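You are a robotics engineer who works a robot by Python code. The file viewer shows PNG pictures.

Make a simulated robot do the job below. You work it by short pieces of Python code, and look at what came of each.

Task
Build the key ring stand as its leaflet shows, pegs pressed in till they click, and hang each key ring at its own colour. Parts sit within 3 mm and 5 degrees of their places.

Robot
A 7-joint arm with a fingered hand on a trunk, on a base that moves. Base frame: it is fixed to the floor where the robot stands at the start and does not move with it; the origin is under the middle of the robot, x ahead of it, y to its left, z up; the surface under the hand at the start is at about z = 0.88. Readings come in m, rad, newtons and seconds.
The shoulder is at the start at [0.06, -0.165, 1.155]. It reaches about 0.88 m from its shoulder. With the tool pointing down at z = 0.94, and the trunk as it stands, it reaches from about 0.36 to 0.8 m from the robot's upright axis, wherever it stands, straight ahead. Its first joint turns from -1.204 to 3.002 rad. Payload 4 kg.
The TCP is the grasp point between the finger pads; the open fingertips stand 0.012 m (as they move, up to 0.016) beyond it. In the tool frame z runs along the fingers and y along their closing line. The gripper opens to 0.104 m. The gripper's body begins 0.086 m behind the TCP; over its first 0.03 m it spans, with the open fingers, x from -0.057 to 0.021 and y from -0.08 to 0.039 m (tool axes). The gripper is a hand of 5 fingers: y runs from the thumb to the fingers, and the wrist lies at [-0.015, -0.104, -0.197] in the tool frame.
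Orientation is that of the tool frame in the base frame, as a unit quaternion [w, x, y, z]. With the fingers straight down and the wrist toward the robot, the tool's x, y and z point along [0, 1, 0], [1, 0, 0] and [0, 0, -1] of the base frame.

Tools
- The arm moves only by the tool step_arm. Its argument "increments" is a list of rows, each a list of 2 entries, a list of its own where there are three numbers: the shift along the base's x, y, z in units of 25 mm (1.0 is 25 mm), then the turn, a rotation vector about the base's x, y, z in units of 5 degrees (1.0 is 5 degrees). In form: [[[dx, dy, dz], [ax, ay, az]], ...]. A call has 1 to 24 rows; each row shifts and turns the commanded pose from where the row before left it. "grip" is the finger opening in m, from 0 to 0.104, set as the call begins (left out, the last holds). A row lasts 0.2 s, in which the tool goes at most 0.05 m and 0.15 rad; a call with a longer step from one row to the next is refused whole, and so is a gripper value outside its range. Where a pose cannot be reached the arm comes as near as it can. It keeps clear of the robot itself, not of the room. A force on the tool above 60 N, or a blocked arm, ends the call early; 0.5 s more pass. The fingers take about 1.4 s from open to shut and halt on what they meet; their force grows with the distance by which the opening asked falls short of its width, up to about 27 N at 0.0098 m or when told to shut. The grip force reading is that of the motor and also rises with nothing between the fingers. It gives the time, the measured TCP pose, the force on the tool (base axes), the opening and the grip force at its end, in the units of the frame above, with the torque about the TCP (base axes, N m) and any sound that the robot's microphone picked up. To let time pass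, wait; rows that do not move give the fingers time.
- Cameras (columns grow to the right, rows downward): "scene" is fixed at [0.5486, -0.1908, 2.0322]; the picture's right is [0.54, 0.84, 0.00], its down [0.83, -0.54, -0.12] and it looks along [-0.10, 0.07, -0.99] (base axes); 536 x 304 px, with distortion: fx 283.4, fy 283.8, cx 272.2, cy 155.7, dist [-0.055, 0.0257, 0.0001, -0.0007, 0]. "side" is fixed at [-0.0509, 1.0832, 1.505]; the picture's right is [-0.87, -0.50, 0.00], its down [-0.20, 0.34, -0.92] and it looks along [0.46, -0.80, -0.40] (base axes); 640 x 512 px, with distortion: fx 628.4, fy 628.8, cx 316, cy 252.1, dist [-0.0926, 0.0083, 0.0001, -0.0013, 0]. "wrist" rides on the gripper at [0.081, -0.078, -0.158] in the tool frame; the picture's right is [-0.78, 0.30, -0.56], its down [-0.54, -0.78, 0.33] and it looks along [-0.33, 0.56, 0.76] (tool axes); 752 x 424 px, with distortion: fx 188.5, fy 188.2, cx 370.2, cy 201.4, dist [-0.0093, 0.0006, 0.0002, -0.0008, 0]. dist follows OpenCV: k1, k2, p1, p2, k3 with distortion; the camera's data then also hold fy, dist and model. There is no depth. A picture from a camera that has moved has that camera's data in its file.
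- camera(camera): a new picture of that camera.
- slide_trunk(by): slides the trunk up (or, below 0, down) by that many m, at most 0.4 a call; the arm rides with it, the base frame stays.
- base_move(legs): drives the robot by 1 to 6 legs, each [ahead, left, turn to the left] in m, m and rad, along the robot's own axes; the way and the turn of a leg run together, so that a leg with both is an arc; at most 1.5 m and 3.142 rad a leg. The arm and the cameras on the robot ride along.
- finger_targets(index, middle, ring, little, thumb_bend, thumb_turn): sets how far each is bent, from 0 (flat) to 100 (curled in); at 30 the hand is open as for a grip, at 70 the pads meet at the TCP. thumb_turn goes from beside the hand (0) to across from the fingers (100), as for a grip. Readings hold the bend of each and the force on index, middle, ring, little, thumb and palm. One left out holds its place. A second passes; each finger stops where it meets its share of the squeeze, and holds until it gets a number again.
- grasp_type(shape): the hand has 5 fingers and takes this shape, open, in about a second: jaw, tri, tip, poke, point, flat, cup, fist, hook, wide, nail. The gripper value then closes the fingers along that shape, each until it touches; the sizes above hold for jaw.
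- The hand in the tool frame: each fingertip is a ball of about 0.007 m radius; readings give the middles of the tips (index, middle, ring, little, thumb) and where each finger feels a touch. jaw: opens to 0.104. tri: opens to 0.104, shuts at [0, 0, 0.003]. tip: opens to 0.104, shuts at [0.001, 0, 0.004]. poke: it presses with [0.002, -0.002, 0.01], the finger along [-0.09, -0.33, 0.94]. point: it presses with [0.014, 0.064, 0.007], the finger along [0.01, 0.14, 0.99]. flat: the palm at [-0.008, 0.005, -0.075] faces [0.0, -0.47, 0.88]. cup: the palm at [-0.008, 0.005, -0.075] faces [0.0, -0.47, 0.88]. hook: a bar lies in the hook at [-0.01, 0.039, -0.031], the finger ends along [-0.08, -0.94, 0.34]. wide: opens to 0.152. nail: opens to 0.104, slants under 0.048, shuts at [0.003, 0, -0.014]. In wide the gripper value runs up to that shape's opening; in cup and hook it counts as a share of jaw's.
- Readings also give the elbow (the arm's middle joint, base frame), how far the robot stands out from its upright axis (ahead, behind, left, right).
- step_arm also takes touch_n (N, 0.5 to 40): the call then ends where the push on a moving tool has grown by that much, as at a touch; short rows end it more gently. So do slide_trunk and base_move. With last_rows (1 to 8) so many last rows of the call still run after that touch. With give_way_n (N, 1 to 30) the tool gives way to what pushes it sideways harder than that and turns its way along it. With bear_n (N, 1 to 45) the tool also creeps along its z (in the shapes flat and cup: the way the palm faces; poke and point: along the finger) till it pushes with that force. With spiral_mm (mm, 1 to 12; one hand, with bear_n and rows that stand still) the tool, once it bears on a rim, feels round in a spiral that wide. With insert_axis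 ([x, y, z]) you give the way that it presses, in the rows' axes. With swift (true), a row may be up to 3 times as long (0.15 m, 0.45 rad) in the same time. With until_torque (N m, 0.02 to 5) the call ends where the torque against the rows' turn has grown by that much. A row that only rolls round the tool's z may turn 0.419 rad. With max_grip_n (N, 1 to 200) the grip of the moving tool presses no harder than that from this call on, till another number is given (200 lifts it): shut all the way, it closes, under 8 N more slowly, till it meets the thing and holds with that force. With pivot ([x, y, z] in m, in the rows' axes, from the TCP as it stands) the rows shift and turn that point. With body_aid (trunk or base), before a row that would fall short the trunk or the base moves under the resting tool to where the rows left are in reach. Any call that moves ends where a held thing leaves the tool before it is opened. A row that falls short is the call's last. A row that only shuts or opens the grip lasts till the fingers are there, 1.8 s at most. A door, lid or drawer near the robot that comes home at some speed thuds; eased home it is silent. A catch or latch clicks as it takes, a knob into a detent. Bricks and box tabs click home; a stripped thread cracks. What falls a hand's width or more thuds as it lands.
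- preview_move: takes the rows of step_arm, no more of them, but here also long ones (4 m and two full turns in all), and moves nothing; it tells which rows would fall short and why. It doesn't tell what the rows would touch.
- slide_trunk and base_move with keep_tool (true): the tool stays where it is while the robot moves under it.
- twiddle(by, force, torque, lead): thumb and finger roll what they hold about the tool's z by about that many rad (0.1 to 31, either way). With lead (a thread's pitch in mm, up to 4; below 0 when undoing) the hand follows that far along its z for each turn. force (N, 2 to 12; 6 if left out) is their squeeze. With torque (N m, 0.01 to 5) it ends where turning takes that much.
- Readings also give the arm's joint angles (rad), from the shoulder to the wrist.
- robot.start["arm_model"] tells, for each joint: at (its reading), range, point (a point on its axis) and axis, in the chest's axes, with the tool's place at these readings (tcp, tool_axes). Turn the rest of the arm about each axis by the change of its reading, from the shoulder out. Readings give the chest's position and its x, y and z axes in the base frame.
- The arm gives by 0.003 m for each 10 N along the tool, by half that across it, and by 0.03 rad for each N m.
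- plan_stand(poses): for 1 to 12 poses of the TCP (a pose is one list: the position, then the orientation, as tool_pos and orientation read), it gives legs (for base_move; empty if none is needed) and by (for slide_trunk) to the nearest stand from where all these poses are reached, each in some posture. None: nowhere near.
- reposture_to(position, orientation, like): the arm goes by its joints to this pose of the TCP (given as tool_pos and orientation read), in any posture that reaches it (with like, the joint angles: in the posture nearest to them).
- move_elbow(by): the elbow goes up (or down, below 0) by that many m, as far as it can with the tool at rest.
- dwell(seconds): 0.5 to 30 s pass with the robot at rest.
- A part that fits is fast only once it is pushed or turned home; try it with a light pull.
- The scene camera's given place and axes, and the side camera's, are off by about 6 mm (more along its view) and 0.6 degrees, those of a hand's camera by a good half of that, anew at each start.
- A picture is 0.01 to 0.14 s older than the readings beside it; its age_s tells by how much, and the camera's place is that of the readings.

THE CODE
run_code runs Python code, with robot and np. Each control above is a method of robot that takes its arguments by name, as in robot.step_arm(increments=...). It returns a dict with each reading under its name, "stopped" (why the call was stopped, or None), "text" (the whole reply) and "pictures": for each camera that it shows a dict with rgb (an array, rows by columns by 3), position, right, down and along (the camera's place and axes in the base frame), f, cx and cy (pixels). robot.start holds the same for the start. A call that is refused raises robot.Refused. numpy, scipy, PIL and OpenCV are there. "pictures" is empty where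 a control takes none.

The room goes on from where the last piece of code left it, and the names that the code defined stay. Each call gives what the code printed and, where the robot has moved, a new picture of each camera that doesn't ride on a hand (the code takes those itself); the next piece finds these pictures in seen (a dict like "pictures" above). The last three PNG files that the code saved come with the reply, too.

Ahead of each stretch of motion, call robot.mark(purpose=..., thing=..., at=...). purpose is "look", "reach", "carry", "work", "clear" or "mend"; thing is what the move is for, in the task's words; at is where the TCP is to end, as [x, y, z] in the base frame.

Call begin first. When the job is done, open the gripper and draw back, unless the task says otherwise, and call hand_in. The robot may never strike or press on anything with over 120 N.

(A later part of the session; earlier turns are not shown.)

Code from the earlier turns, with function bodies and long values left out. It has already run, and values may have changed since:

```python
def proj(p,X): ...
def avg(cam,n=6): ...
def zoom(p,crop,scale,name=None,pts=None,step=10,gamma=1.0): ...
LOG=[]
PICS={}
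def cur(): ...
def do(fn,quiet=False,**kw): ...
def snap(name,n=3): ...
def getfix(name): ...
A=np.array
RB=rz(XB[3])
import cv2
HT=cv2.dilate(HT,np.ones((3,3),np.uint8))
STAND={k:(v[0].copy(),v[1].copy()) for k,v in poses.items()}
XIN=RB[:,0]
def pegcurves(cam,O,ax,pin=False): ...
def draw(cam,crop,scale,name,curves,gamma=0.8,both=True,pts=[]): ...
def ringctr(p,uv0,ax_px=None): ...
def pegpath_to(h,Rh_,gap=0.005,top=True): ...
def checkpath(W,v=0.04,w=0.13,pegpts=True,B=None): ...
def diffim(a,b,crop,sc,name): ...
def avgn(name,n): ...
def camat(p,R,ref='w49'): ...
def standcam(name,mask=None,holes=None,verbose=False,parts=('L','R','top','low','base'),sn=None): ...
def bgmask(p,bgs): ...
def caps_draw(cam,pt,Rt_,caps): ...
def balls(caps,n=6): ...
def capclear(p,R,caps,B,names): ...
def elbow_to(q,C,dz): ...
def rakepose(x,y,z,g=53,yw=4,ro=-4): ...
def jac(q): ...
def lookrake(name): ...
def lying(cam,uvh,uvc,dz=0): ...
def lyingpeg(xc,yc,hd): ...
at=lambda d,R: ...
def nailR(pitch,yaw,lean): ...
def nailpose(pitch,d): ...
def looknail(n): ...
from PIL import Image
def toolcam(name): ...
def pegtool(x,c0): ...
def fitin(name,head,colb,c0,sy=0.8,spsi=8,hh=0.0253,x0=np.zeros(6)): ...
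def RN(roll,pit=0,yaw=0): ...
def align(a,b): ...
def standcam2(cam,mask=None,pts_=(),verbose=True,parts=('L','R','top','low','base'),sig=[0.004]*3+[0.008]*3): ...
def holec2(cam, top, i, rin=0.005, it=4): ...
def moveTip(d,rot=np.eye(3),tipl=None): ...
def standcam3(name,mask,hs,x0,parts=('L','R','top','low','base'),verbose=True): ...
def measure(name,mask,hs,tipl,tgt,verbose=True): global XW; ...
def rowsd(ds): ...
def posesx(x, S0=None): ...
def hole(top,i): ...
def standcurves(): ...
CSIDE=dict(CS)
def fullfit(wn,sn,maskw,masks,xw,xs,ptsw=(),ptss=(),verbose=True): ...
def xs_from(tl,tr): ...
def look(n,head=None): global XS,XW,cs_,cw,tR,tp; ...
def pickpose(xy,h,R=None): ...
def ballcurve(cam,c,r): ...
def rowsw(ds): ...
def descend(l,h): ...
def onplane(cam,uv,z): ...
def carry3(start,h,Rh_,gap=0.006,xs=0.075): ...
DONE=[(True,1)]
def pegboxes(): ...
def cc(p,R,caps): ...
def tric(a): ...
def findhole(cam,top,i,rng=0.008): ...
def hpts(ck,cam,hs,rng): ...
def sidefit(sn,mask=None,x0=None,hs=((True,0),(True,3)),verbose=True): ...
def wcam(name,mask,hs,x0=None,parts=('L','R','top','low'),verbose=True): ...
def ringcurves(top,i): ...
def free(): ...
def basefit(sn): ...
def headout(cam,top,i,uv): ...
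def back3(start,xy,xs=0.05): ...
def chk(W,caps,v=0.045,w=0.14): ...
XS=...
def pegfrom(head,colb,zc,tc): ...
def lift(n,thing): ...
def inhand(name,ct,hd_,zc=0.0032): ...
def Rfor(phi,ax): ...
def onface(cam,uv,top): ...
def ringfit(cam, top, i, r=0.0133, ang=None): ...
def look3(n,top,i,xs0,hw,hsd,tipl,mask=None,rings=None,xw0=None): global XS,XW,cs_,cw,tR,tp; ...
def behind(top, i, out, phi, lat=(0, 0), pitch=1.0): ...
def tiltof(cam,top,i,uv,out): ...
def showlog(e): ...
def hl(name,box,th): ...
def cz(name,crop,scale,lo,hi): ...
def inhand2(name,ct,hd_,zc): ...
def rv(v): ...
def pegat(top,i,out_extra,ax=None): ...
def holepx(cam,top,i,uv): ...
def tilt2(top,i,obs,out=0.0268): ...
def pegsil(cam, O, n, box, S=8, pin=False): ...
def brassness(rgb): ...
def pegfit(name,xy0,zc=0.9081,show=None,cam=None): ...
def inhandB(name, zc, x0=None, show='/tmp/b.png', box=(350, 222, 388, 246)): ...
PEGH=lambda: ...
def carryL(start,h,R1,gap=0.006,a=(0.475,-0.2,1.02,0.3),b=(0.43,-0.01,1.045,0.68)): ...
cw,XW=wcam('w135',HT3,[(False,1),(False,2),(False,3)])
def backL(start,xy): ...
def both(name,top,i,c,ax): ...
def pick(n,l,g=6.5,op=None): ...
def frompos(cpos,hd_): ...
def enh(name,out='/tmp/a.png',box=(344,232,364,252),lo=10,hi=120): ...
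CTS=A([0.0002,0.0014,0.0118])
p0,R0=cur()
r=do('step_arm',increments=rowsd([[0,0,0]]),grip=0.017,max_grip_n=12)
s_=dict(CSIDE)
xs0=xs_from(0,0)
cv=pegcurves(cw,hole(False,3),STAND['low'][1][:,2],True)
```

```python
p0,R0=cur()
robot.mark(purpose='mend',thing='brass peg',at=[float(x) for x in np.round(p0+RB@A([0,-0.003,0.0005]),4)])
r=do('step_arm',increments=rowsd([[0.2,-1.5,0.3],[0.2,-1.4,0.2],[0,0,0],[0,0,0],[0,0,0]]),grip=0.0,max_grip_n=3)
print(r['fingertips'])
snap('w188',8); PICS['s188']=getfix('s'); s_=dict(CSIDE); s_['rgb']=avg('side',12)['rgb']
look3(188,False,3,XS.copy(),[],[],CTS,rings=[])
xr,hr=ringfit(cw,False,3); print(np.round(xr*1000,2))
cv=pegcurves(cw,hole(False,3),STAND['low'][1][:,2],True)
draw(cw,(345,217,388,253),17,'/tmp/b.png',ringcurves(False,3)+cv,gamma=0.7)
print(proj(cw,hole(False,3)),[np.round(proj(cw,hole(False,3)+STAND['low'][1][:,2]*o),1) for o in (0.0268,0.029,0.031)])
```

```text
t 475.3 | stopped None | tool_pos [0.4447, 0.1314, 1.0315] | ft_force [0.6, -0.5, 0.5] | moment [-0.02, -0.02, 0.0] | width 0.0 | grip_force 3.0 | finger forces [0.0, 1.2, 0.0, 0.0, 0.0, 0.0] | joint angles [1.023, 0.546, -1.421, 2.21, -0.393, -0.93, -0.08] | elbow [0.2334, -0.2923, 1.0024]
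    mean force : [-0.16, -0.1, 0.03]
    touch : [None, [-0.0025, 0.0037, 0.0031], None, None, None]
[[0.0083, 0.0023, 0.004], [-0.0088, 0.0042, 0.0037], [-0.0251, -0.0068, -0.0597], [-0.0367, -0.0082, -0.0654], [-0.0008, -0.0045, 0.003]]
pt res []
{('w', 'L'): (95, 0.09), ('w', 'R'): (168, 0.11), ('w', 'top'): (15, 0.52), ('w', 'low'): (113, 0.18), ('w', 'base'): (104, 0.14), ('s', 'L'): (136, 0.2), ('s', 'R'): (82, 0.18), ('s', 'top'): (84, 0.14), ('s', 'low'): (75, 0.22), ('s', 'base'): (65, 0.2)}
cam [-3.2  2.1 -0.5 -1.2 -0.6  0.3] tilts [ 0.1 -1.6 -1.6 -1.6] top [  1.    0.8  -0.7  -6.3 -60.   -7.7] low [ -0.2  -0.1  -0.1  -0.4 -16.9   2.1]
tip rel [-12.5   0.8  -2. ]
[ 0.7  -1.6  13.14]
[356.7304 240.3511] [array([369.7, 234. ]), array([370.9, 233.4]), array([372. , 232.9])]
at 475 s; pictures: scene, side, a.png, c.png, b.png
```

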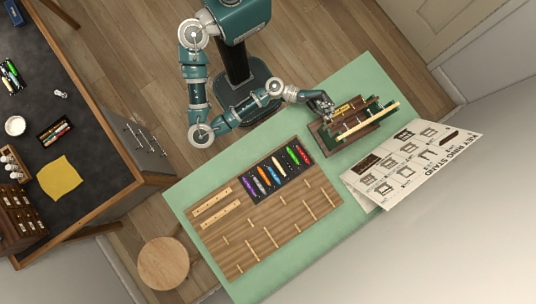

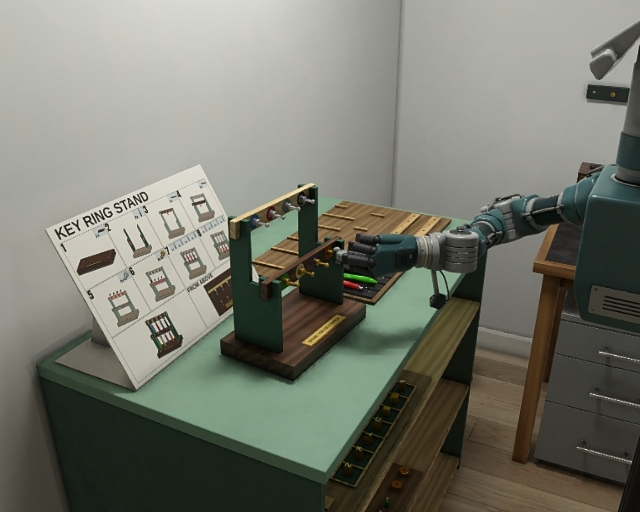

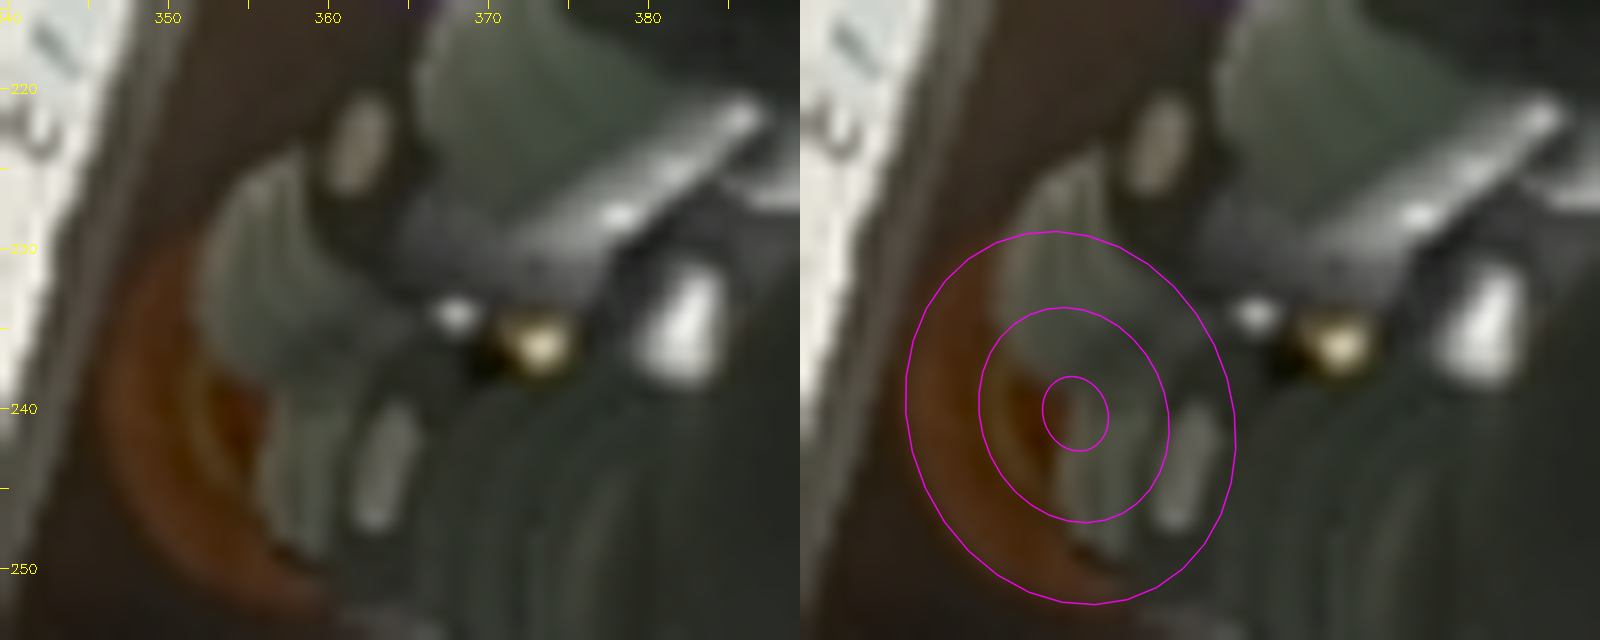

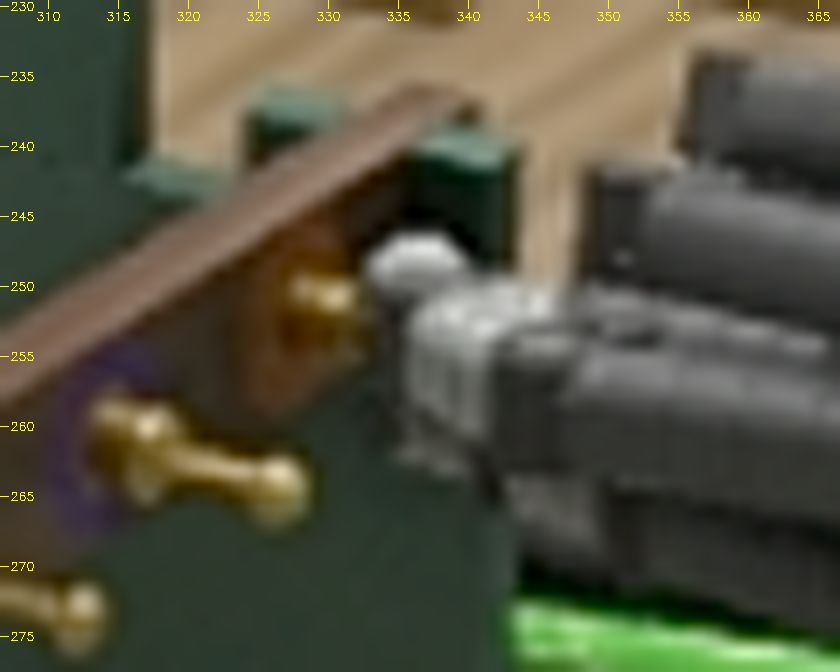

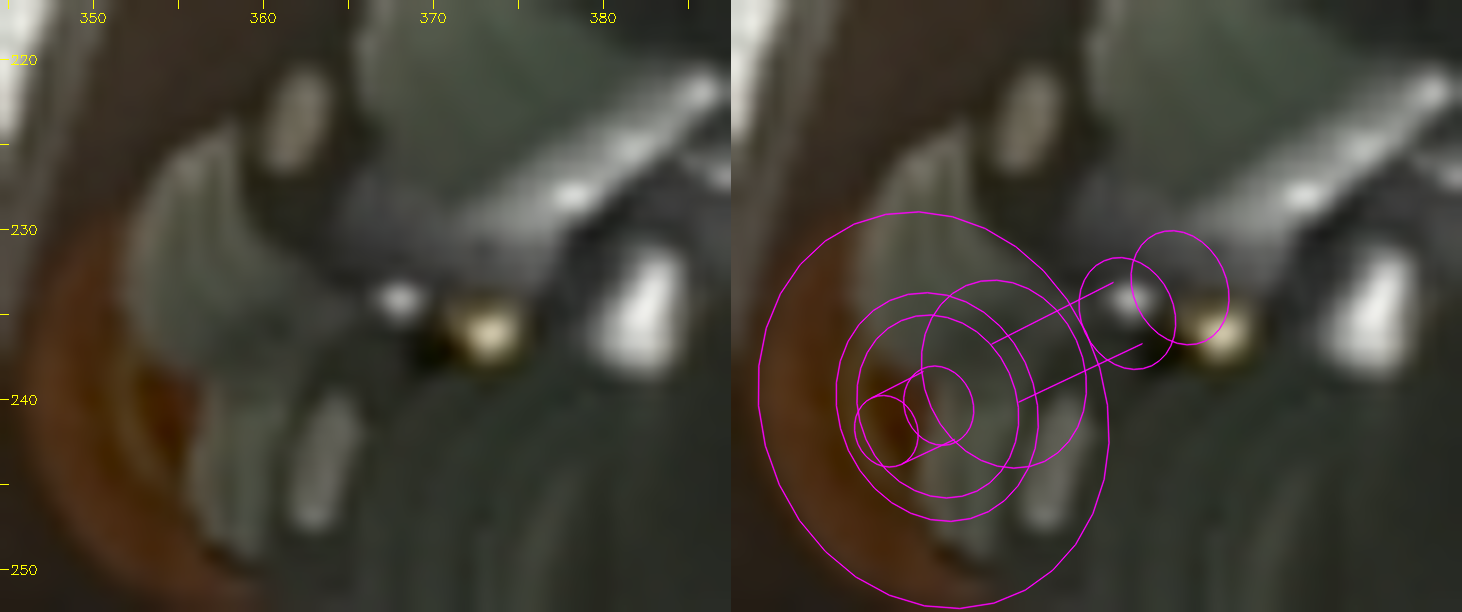

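```python
r=do('step_arm',increments=rowsd([[0,0,0]]),grip=0.02,max_grip_n=12)
snap('w189',8); PICS['s189']=getfix('s'); s_=dict(CSIDE); s_['rgb']=avg('side',12)['rgb']
look3(189,False,3,XS.copy(),[],[],CTS,rings=[],mask=HT)
for j in range(4):
    xr,hr=ringfit(cw,False,j); print(np.round(xr*1000,2))
cv=pegcurves(cw,hole(False,3),STAND['low'][1][:,2],True)
draw(cw,(345,217,388,253),17,'/tmp/b.png',ringcurves(False,3)+cv,gamma=0.7)
print(proj(cw,hole(False,3)),[np.round(proj(cw,hole(False,3)+STAND['low'][1][:,2]*o),1) for o in (0.0268,0.029,0.031)])
```

```text
t 476.6 | stopped None | tool_pos [0.4445, 0.1317, 1.0315] | ft_force [0.3, 0.0, 0.0] | moment [0.0, -0.01, 0.01] | width 0.0201 | grip_force 0.1 | finger forces [0.0, 0.1, 0.0, 0.1, 0.0, 0.1] | joint angles [1.023, 0.546, -1.421, 2.21, -0.393, -0.93, -0.08] | elbow [0.2334, -0.2923, 1.0024]
    mean force : [0.09, -0.17, -0.02]
pt res []
{('w', 'L'): (98, 0.08), ('w', 'R'): (161, 0.12), ('w', 'top'): (15, 0.5), ('w', 'low'): (113, 0.19), ('w', 'base'): (105, 0.14), ('s', 'L'): (136, 0.2), ('s', 'R'): (79, 0.14), ('s', 'top'): (84, 0.18), ('s', 'low'): (74, 0.19), ('s', 'base'): (68, 0.19)}
cam [-3.3  2.2 -0.4 -1.6 -0.2  0.1] tilts [ 0.  -0.8  0.3  1.5] top [  1.1   0.2  -0.6  -7.4 -71.6  -8.8] low [ -0.3  -0.5  -0.2  -1.2 -24.9   1.5]
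tip rel [-12.6   1.5  -2. ]
[-0.39 -0.18 14.22]
[-0.02  0.39 14.24]
[ 0.41  0.05 13.59]
[ 0.2  -0.26 14.13]
[356.4989 240.9525] [array([369.3, 234.5]), array([370.5, 233.9]), array([371.6, 233.4])]
at 477 s; pictures: scene, side, a.png, c.png, b.png
```

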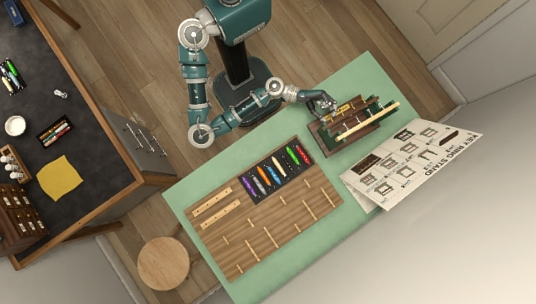

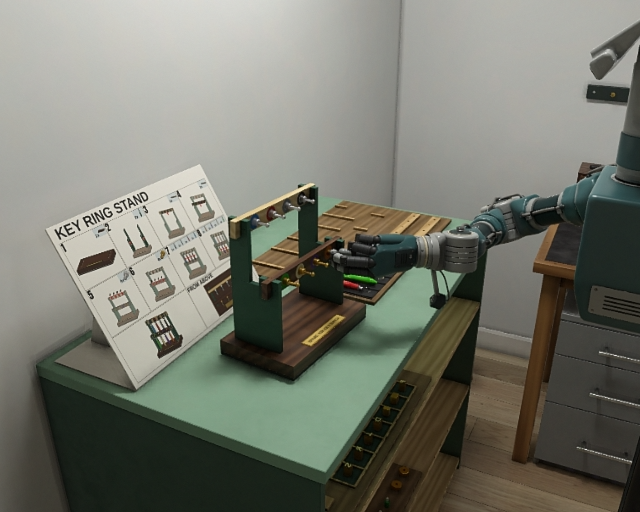

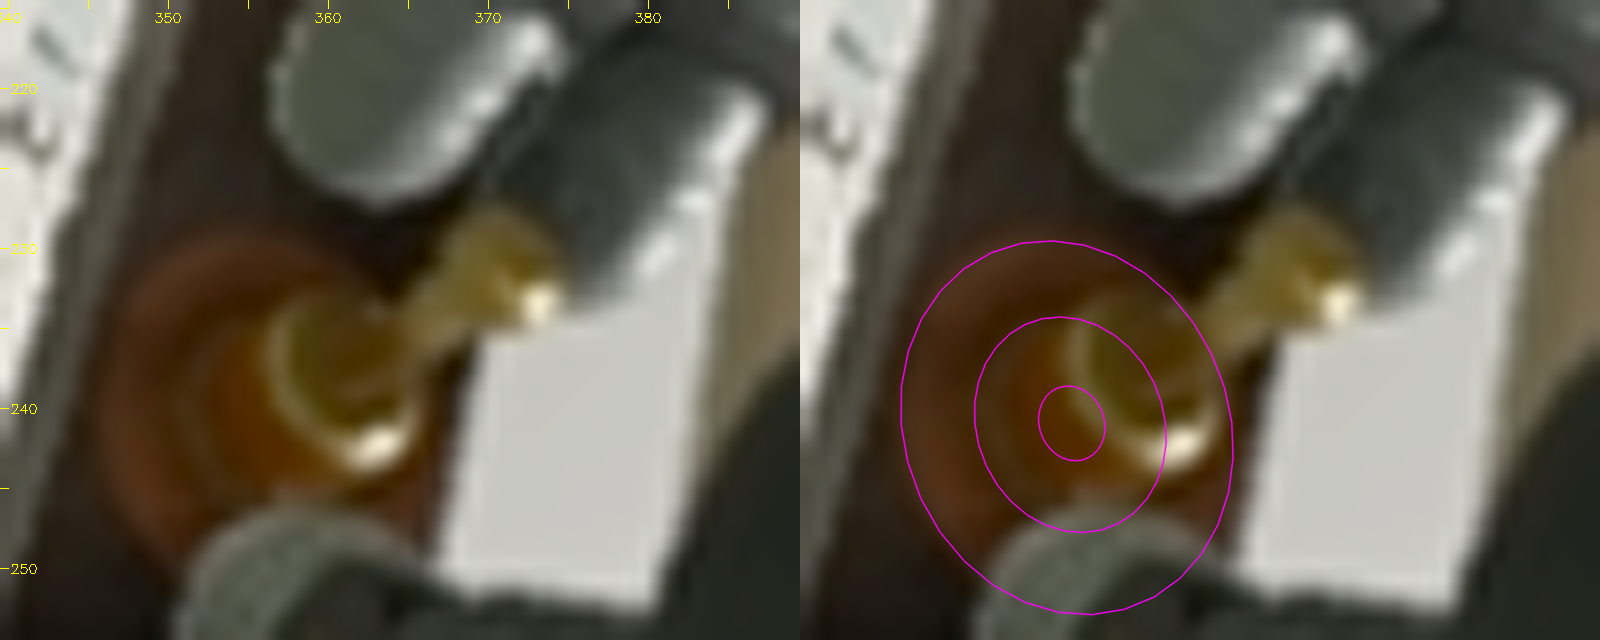

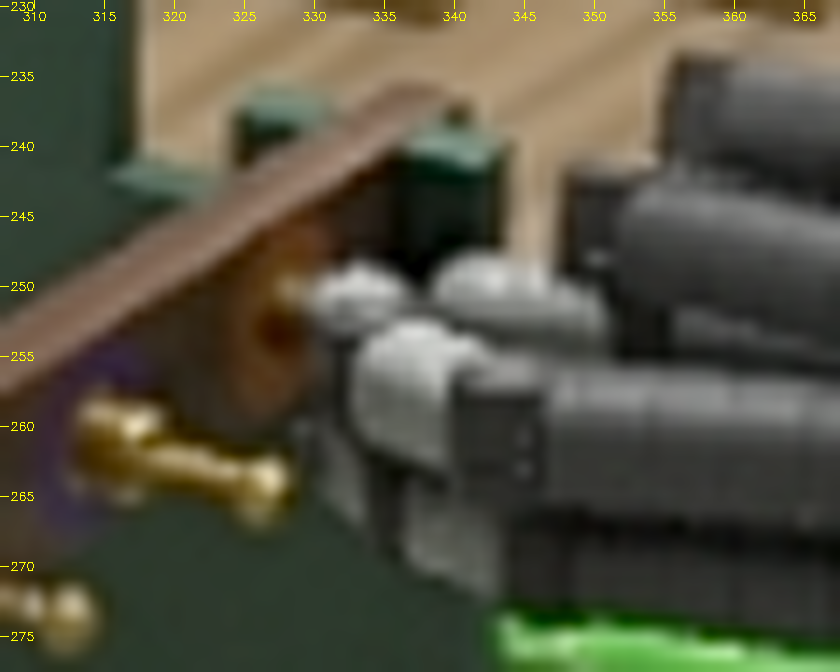

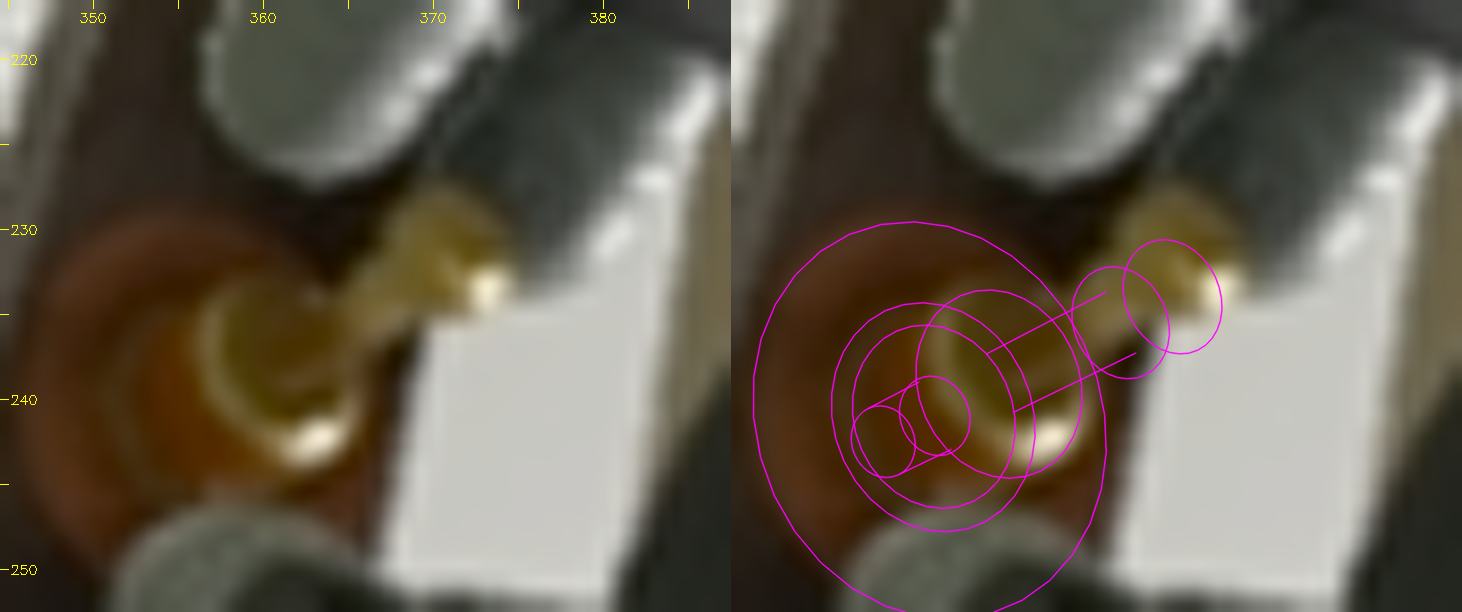

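```python
p0,R0=cur()
robot.mark(purpose='mend',thing='brass peg',at=[float(x) for x in np.round(p0+RB@A([-0.006,-0.0075,0.001]),4)])
r=do('step_arm',increments=rowsd([[-2.5,-0.5,0.3],[-2.5,-1.5,0.3],[-1,-1.5,0.2],[0,-1.2,0],[0,-1.0,0],[0,0,0],[0,0,0]]))
def pegchk(n,top,i,mask=None,xs0=None):
    global s_
    snap('w%d'%n,8); PICS['s%d'%n]=getfix('s'); s_=dict(CSIDE); s_['rgb']=avg('side',12)['rgb']
    look3(n,top,i,XS.copy() if xs0 is None else xs0,[],[],CTS,rings=[],mask=HT if mask is None else mask)
    xr,hr=ringfit(cw,top,i); print(np.round(xr*1000,2))
    nrm=-XIN; cv=pegcurves(cw,hole(top,i),nrm,True); u=np.round(proj(cw,hole(top,i))).astype(int)
    draw(cw,(u[0]-12,u[1]-22,u[0]+31,u[1]+14),17,'/tmp/b.png',ringcurves(top,i)+cv,gamma=0.7)
    print(proj(cw,hole(top,i)),[np.round(proj(cw,hole(top,i)+nrm*o),1) for o in (0.0268,0.028)])
pegchk(190,False,3)
```

```text
t 478.2 | stopped None | tool_pos [0.4392, 0.1269, 1.0335] | ft_force [0.3, 0.2, -0.4] | moment [0.01, -0.01, -0.01] | width 0.02 | grip_force 0.1 | finger forces [0.1, 0.1, 0.1, 0.1, 0.0, 0.0] | joint angles [1.019, 0.564, -1.419, 2.234, -0.391, -0.937, -0.084] | elbow [0.2282, -0.2971, 1.0013]
    mean force : [0.21, -0.04, 0.26]
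pt res []
{('w', 'L'): (95, 0.11), ('w', 'R'): (155, 0.11), ('w', 'top'): (17, 0.47), ('w', 'low'): (104, 0.19), ('w', 'base'): (101, 0.14), ('s', 'L'): (134, 0.21), ('s', 'R'): (78, 0.16), ('s', 'top'): (87, 0.14), ('s', 'low'): (80, 0.18), ('s', 'base'): (68, 0.2)}
cam [-2.5  3.2 -0.  -0.1 -1.3 -1. ] tilts [ 0.3 -1.   1.   2.2] top [  0.4   0.2  -0.3  -4.3 -63.3  -3.3] low [ -0.2  -0.9  -0.3  -0.4 -18.2   1.8]
tip rel [-17.6  -3.3  -0.5]
[ 0.72 -0.21 14.19]
[354.2044 237.5975] [array([367. , 231.2]), array([367.6, 230.9])]
at 478 s; pictures: scene, side, a.png, c.png, b.png
```

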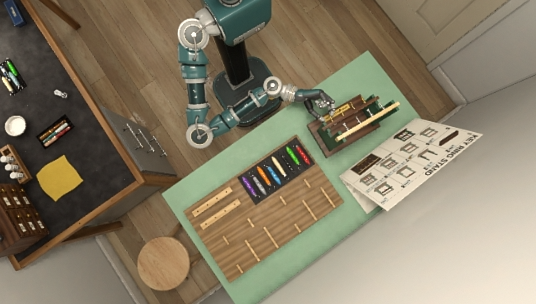

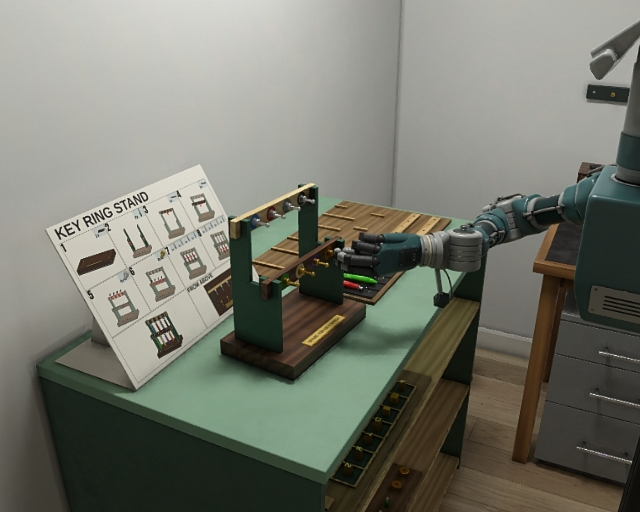

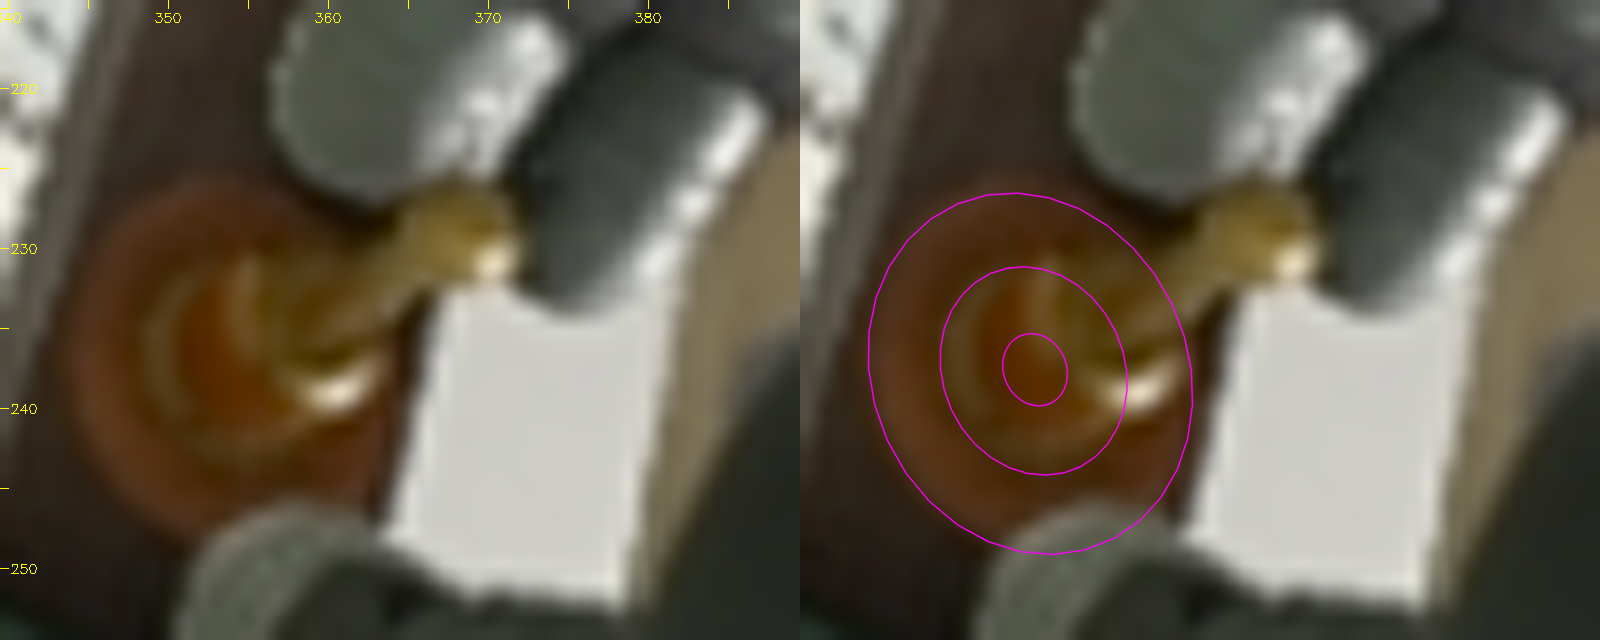

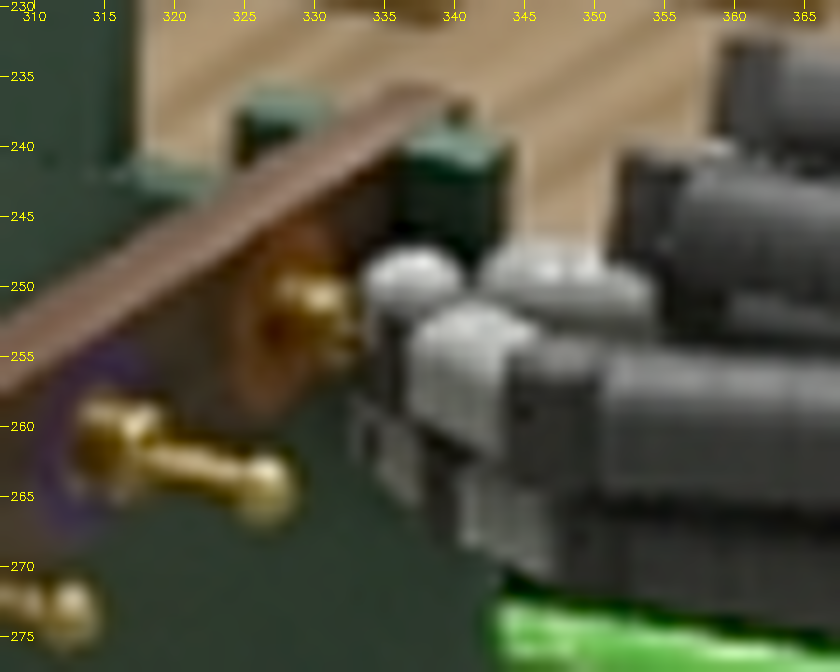

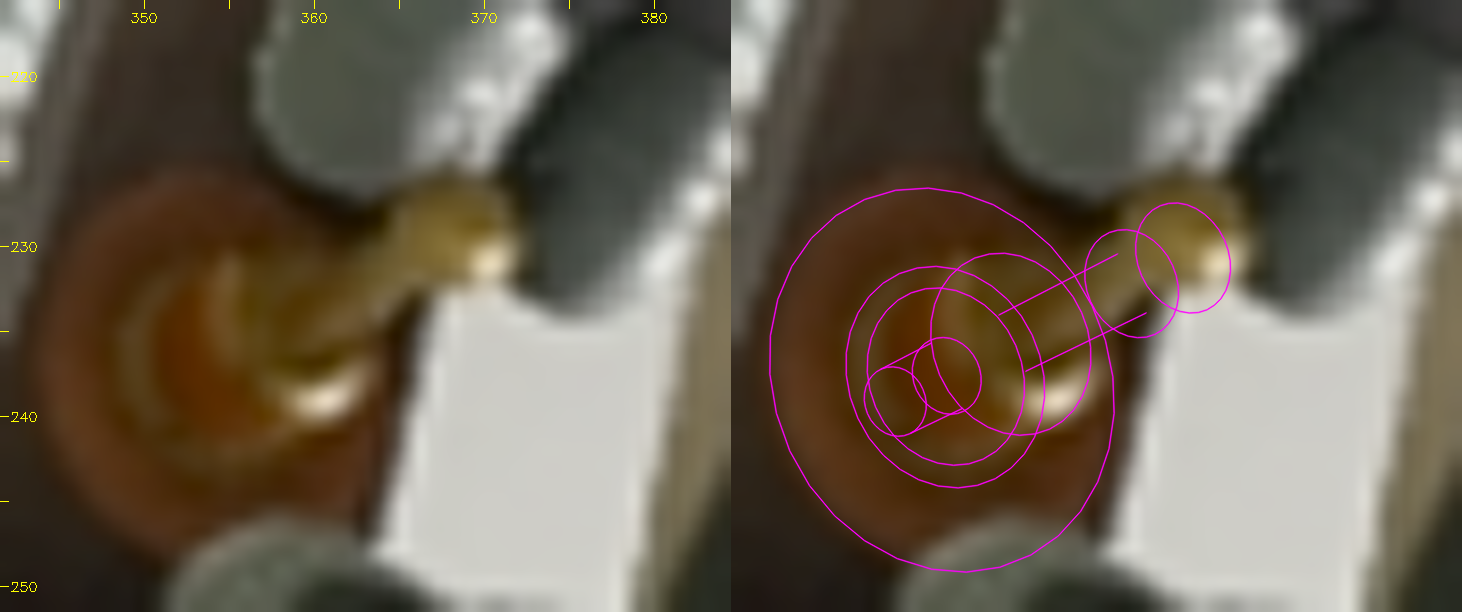

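```python
import time
for fn,kw,r_ in LOG[-3:]: print(fn,r_['t'],r_['tool_pos'],r_['width'])
print(cur()[0],DONE)
```

```text
step_arm 475.3 [0.4447, 0.1314, 1.0315] 0.0
step_arm 476.6 [0.4445, 0.1317, 1.0315] 0.0201
step_arm 478.2 [0.4392, 0.1269, 1.0335] 0.02
[0.4365 0.125  1.0348] [(True, 1), (True, 0), (True, 2), (True, 3), (False, 0), (False, 1), (False, 2), (False, 3)]
at 478 s; pictures: none, as the robot has not moved
```

```python
r=do('step_arm',increments=rowsd([[0,-0.7,0],[0,-0.6,0],[0,0,0],[0,0,0]]))
pegchk(191,False,3)
```

```text
t 479.1 | stopped None | tool_pos [0.4393, 0.1254, 1.0322] | ft_force [-0.9, 0.0, 1.1] | moment [0.0, 0.01, 0.01] | width 0.02 | grip_force 0.1 | finger forces [0.1, 0.0, 0.1, 0.0, 0.1, 0.0] | joint angles [1.016, 0.569, -1.419, 2.238, -0.393, -0.935, -0.082] | elbow [0.2333, -0.3005, 1.0029]
    mean force : [0.13, 0.06, -0.1]
pt res []
{('w', 'L'): (95, 0.07), ('w', 'R'): (141, 0.08), ('w', 'top'): (19, 0.56), ('w', 'low'): (104, 0.16), ('w', 'base'): (101, 0.11), ('s', 'L'): (143, 0.19), ('s', 'R'): (78, 0.24), ('s', 'top'): (86, 0.11), ('s', 'low'): (85, 0.23), ('s', 'base'): (69, 0.2)}
cam [-3.5  2.4 -0.5  0.6 -2.6  1.1] tilts [ 0.7 -1.1  3.6  6.1] top [  0.   -0.6  -0.2  -0.9 -66.9  -1. ] low [ -0.3  -0.9  -0.1   0.1 -16.6   3.1]
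tip rel [-17.8  -5.2  -1.3]
[ 0.39 -0.34 14.07]
[355.0674 236.359 ] [array([367.8, 229.9]), array([368.5, 229.6])]
at 479 s; pictures: scene, side, a.png, c.png, b.png
```

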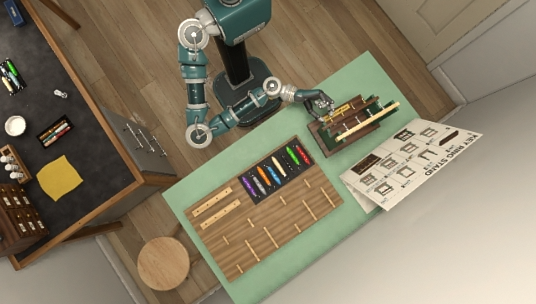

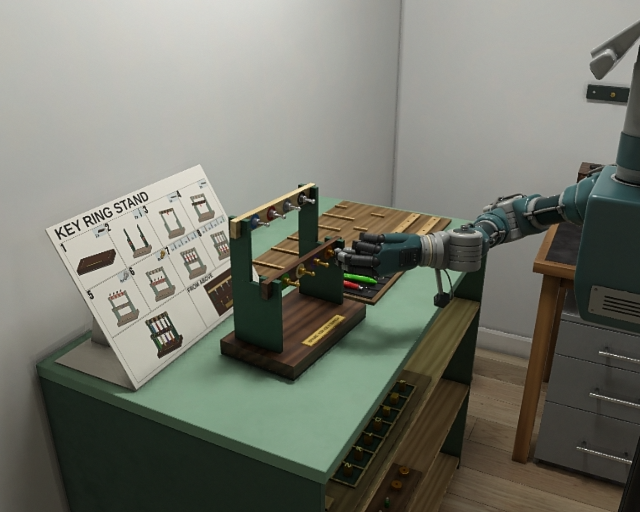

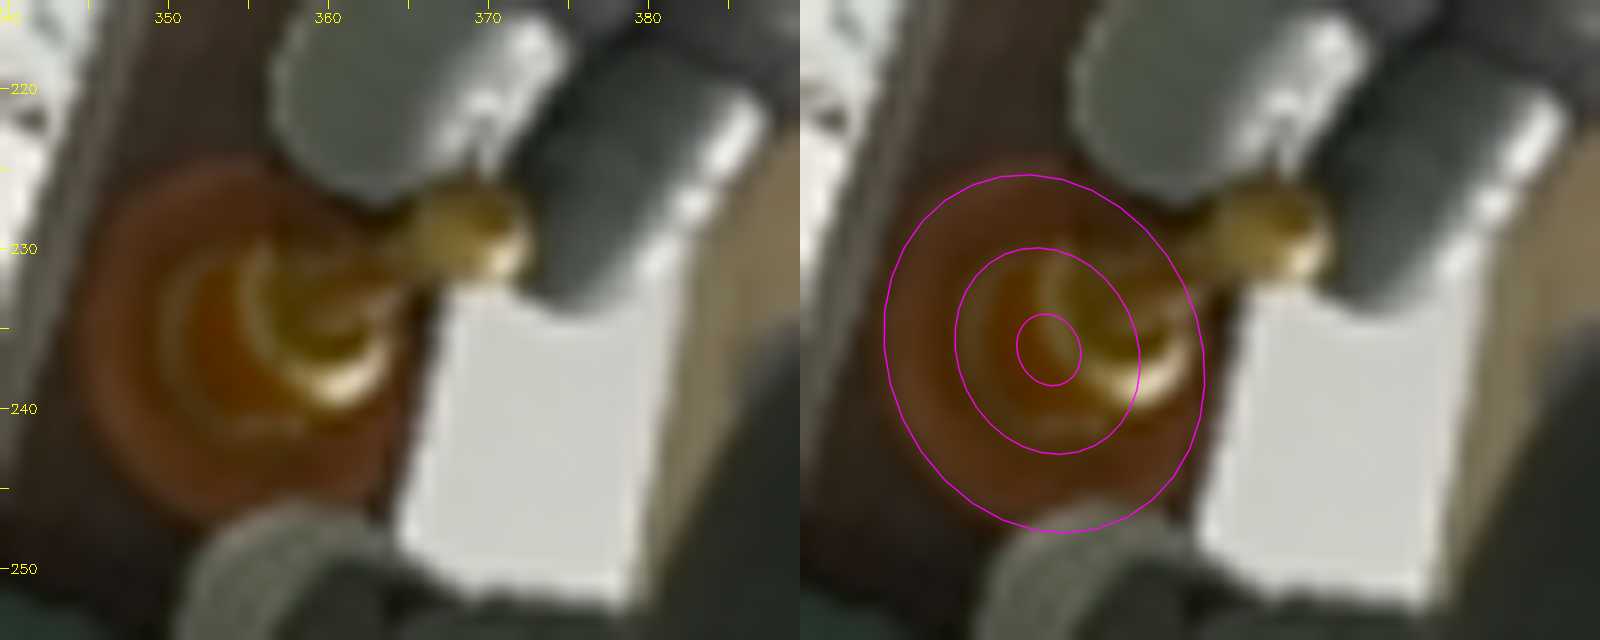

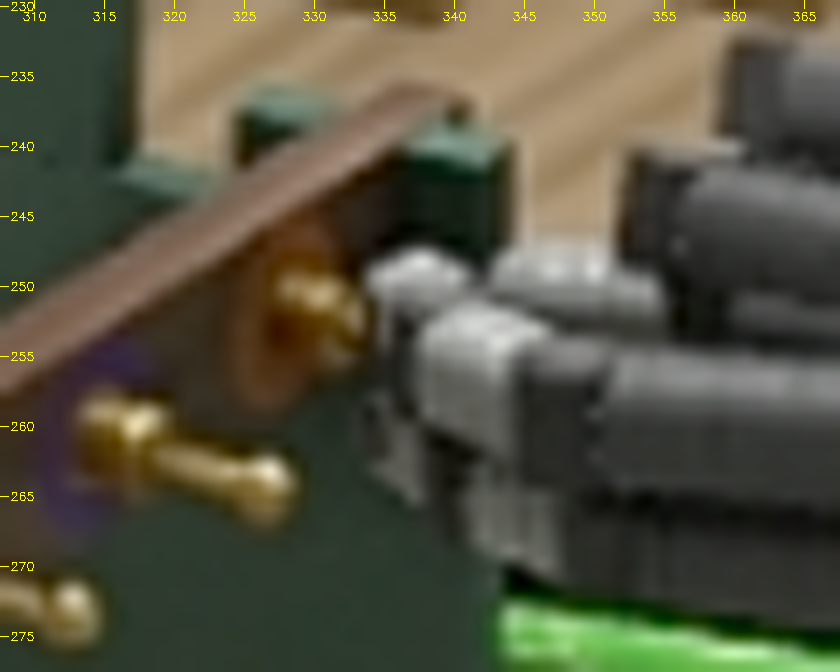

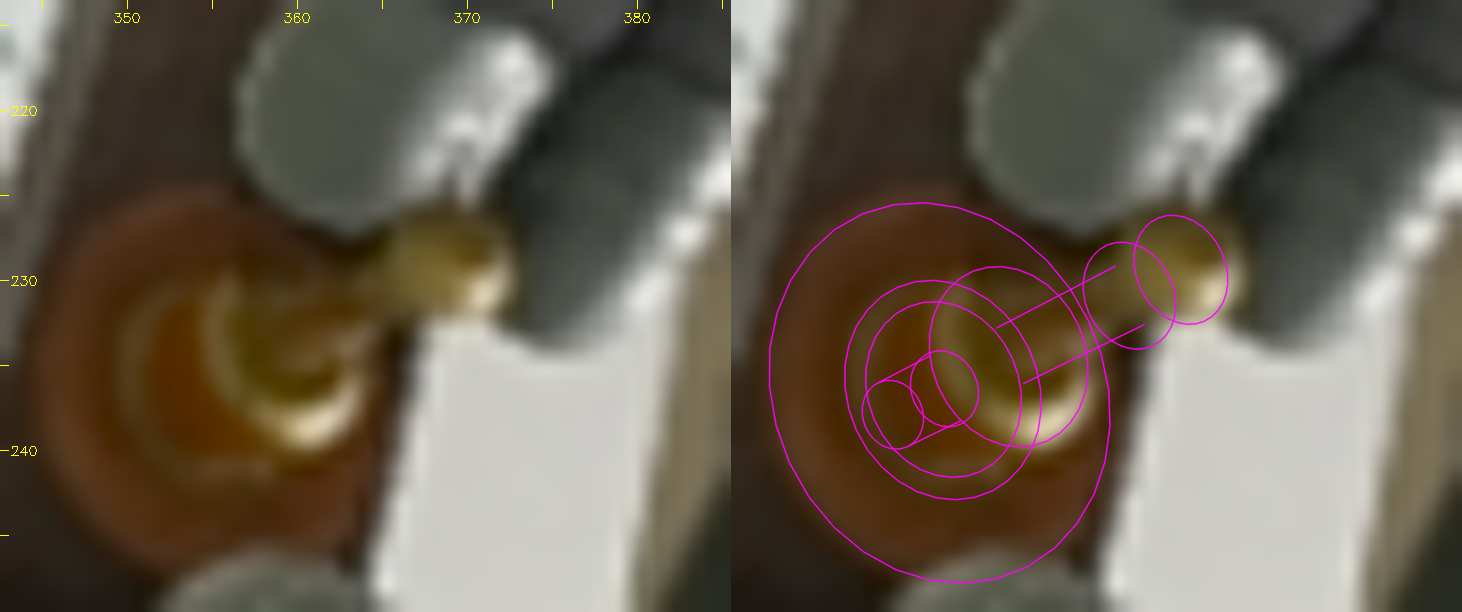

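```python
for k,o in (('w131','/tmp/a.png'),('w40','/tmp/b.png'),('w32','/tmp/c.png')):
    print(k,np.round(PICS[k]['position'],3))
    Image.fromarray(cv2.resize(PICS[k]['rgb'],None,fx=2,fy=2,interpolation=cv2.INTER_CUBIC)).save(o)
```

```text
w131 [ 0.416 -0.235  1.082]
w40 [ 0.486 -0.234  1.117]
w32 [ 0.526 -0.318  1.066]
at 479 s; pictures: a.png, b.png, c.png
```

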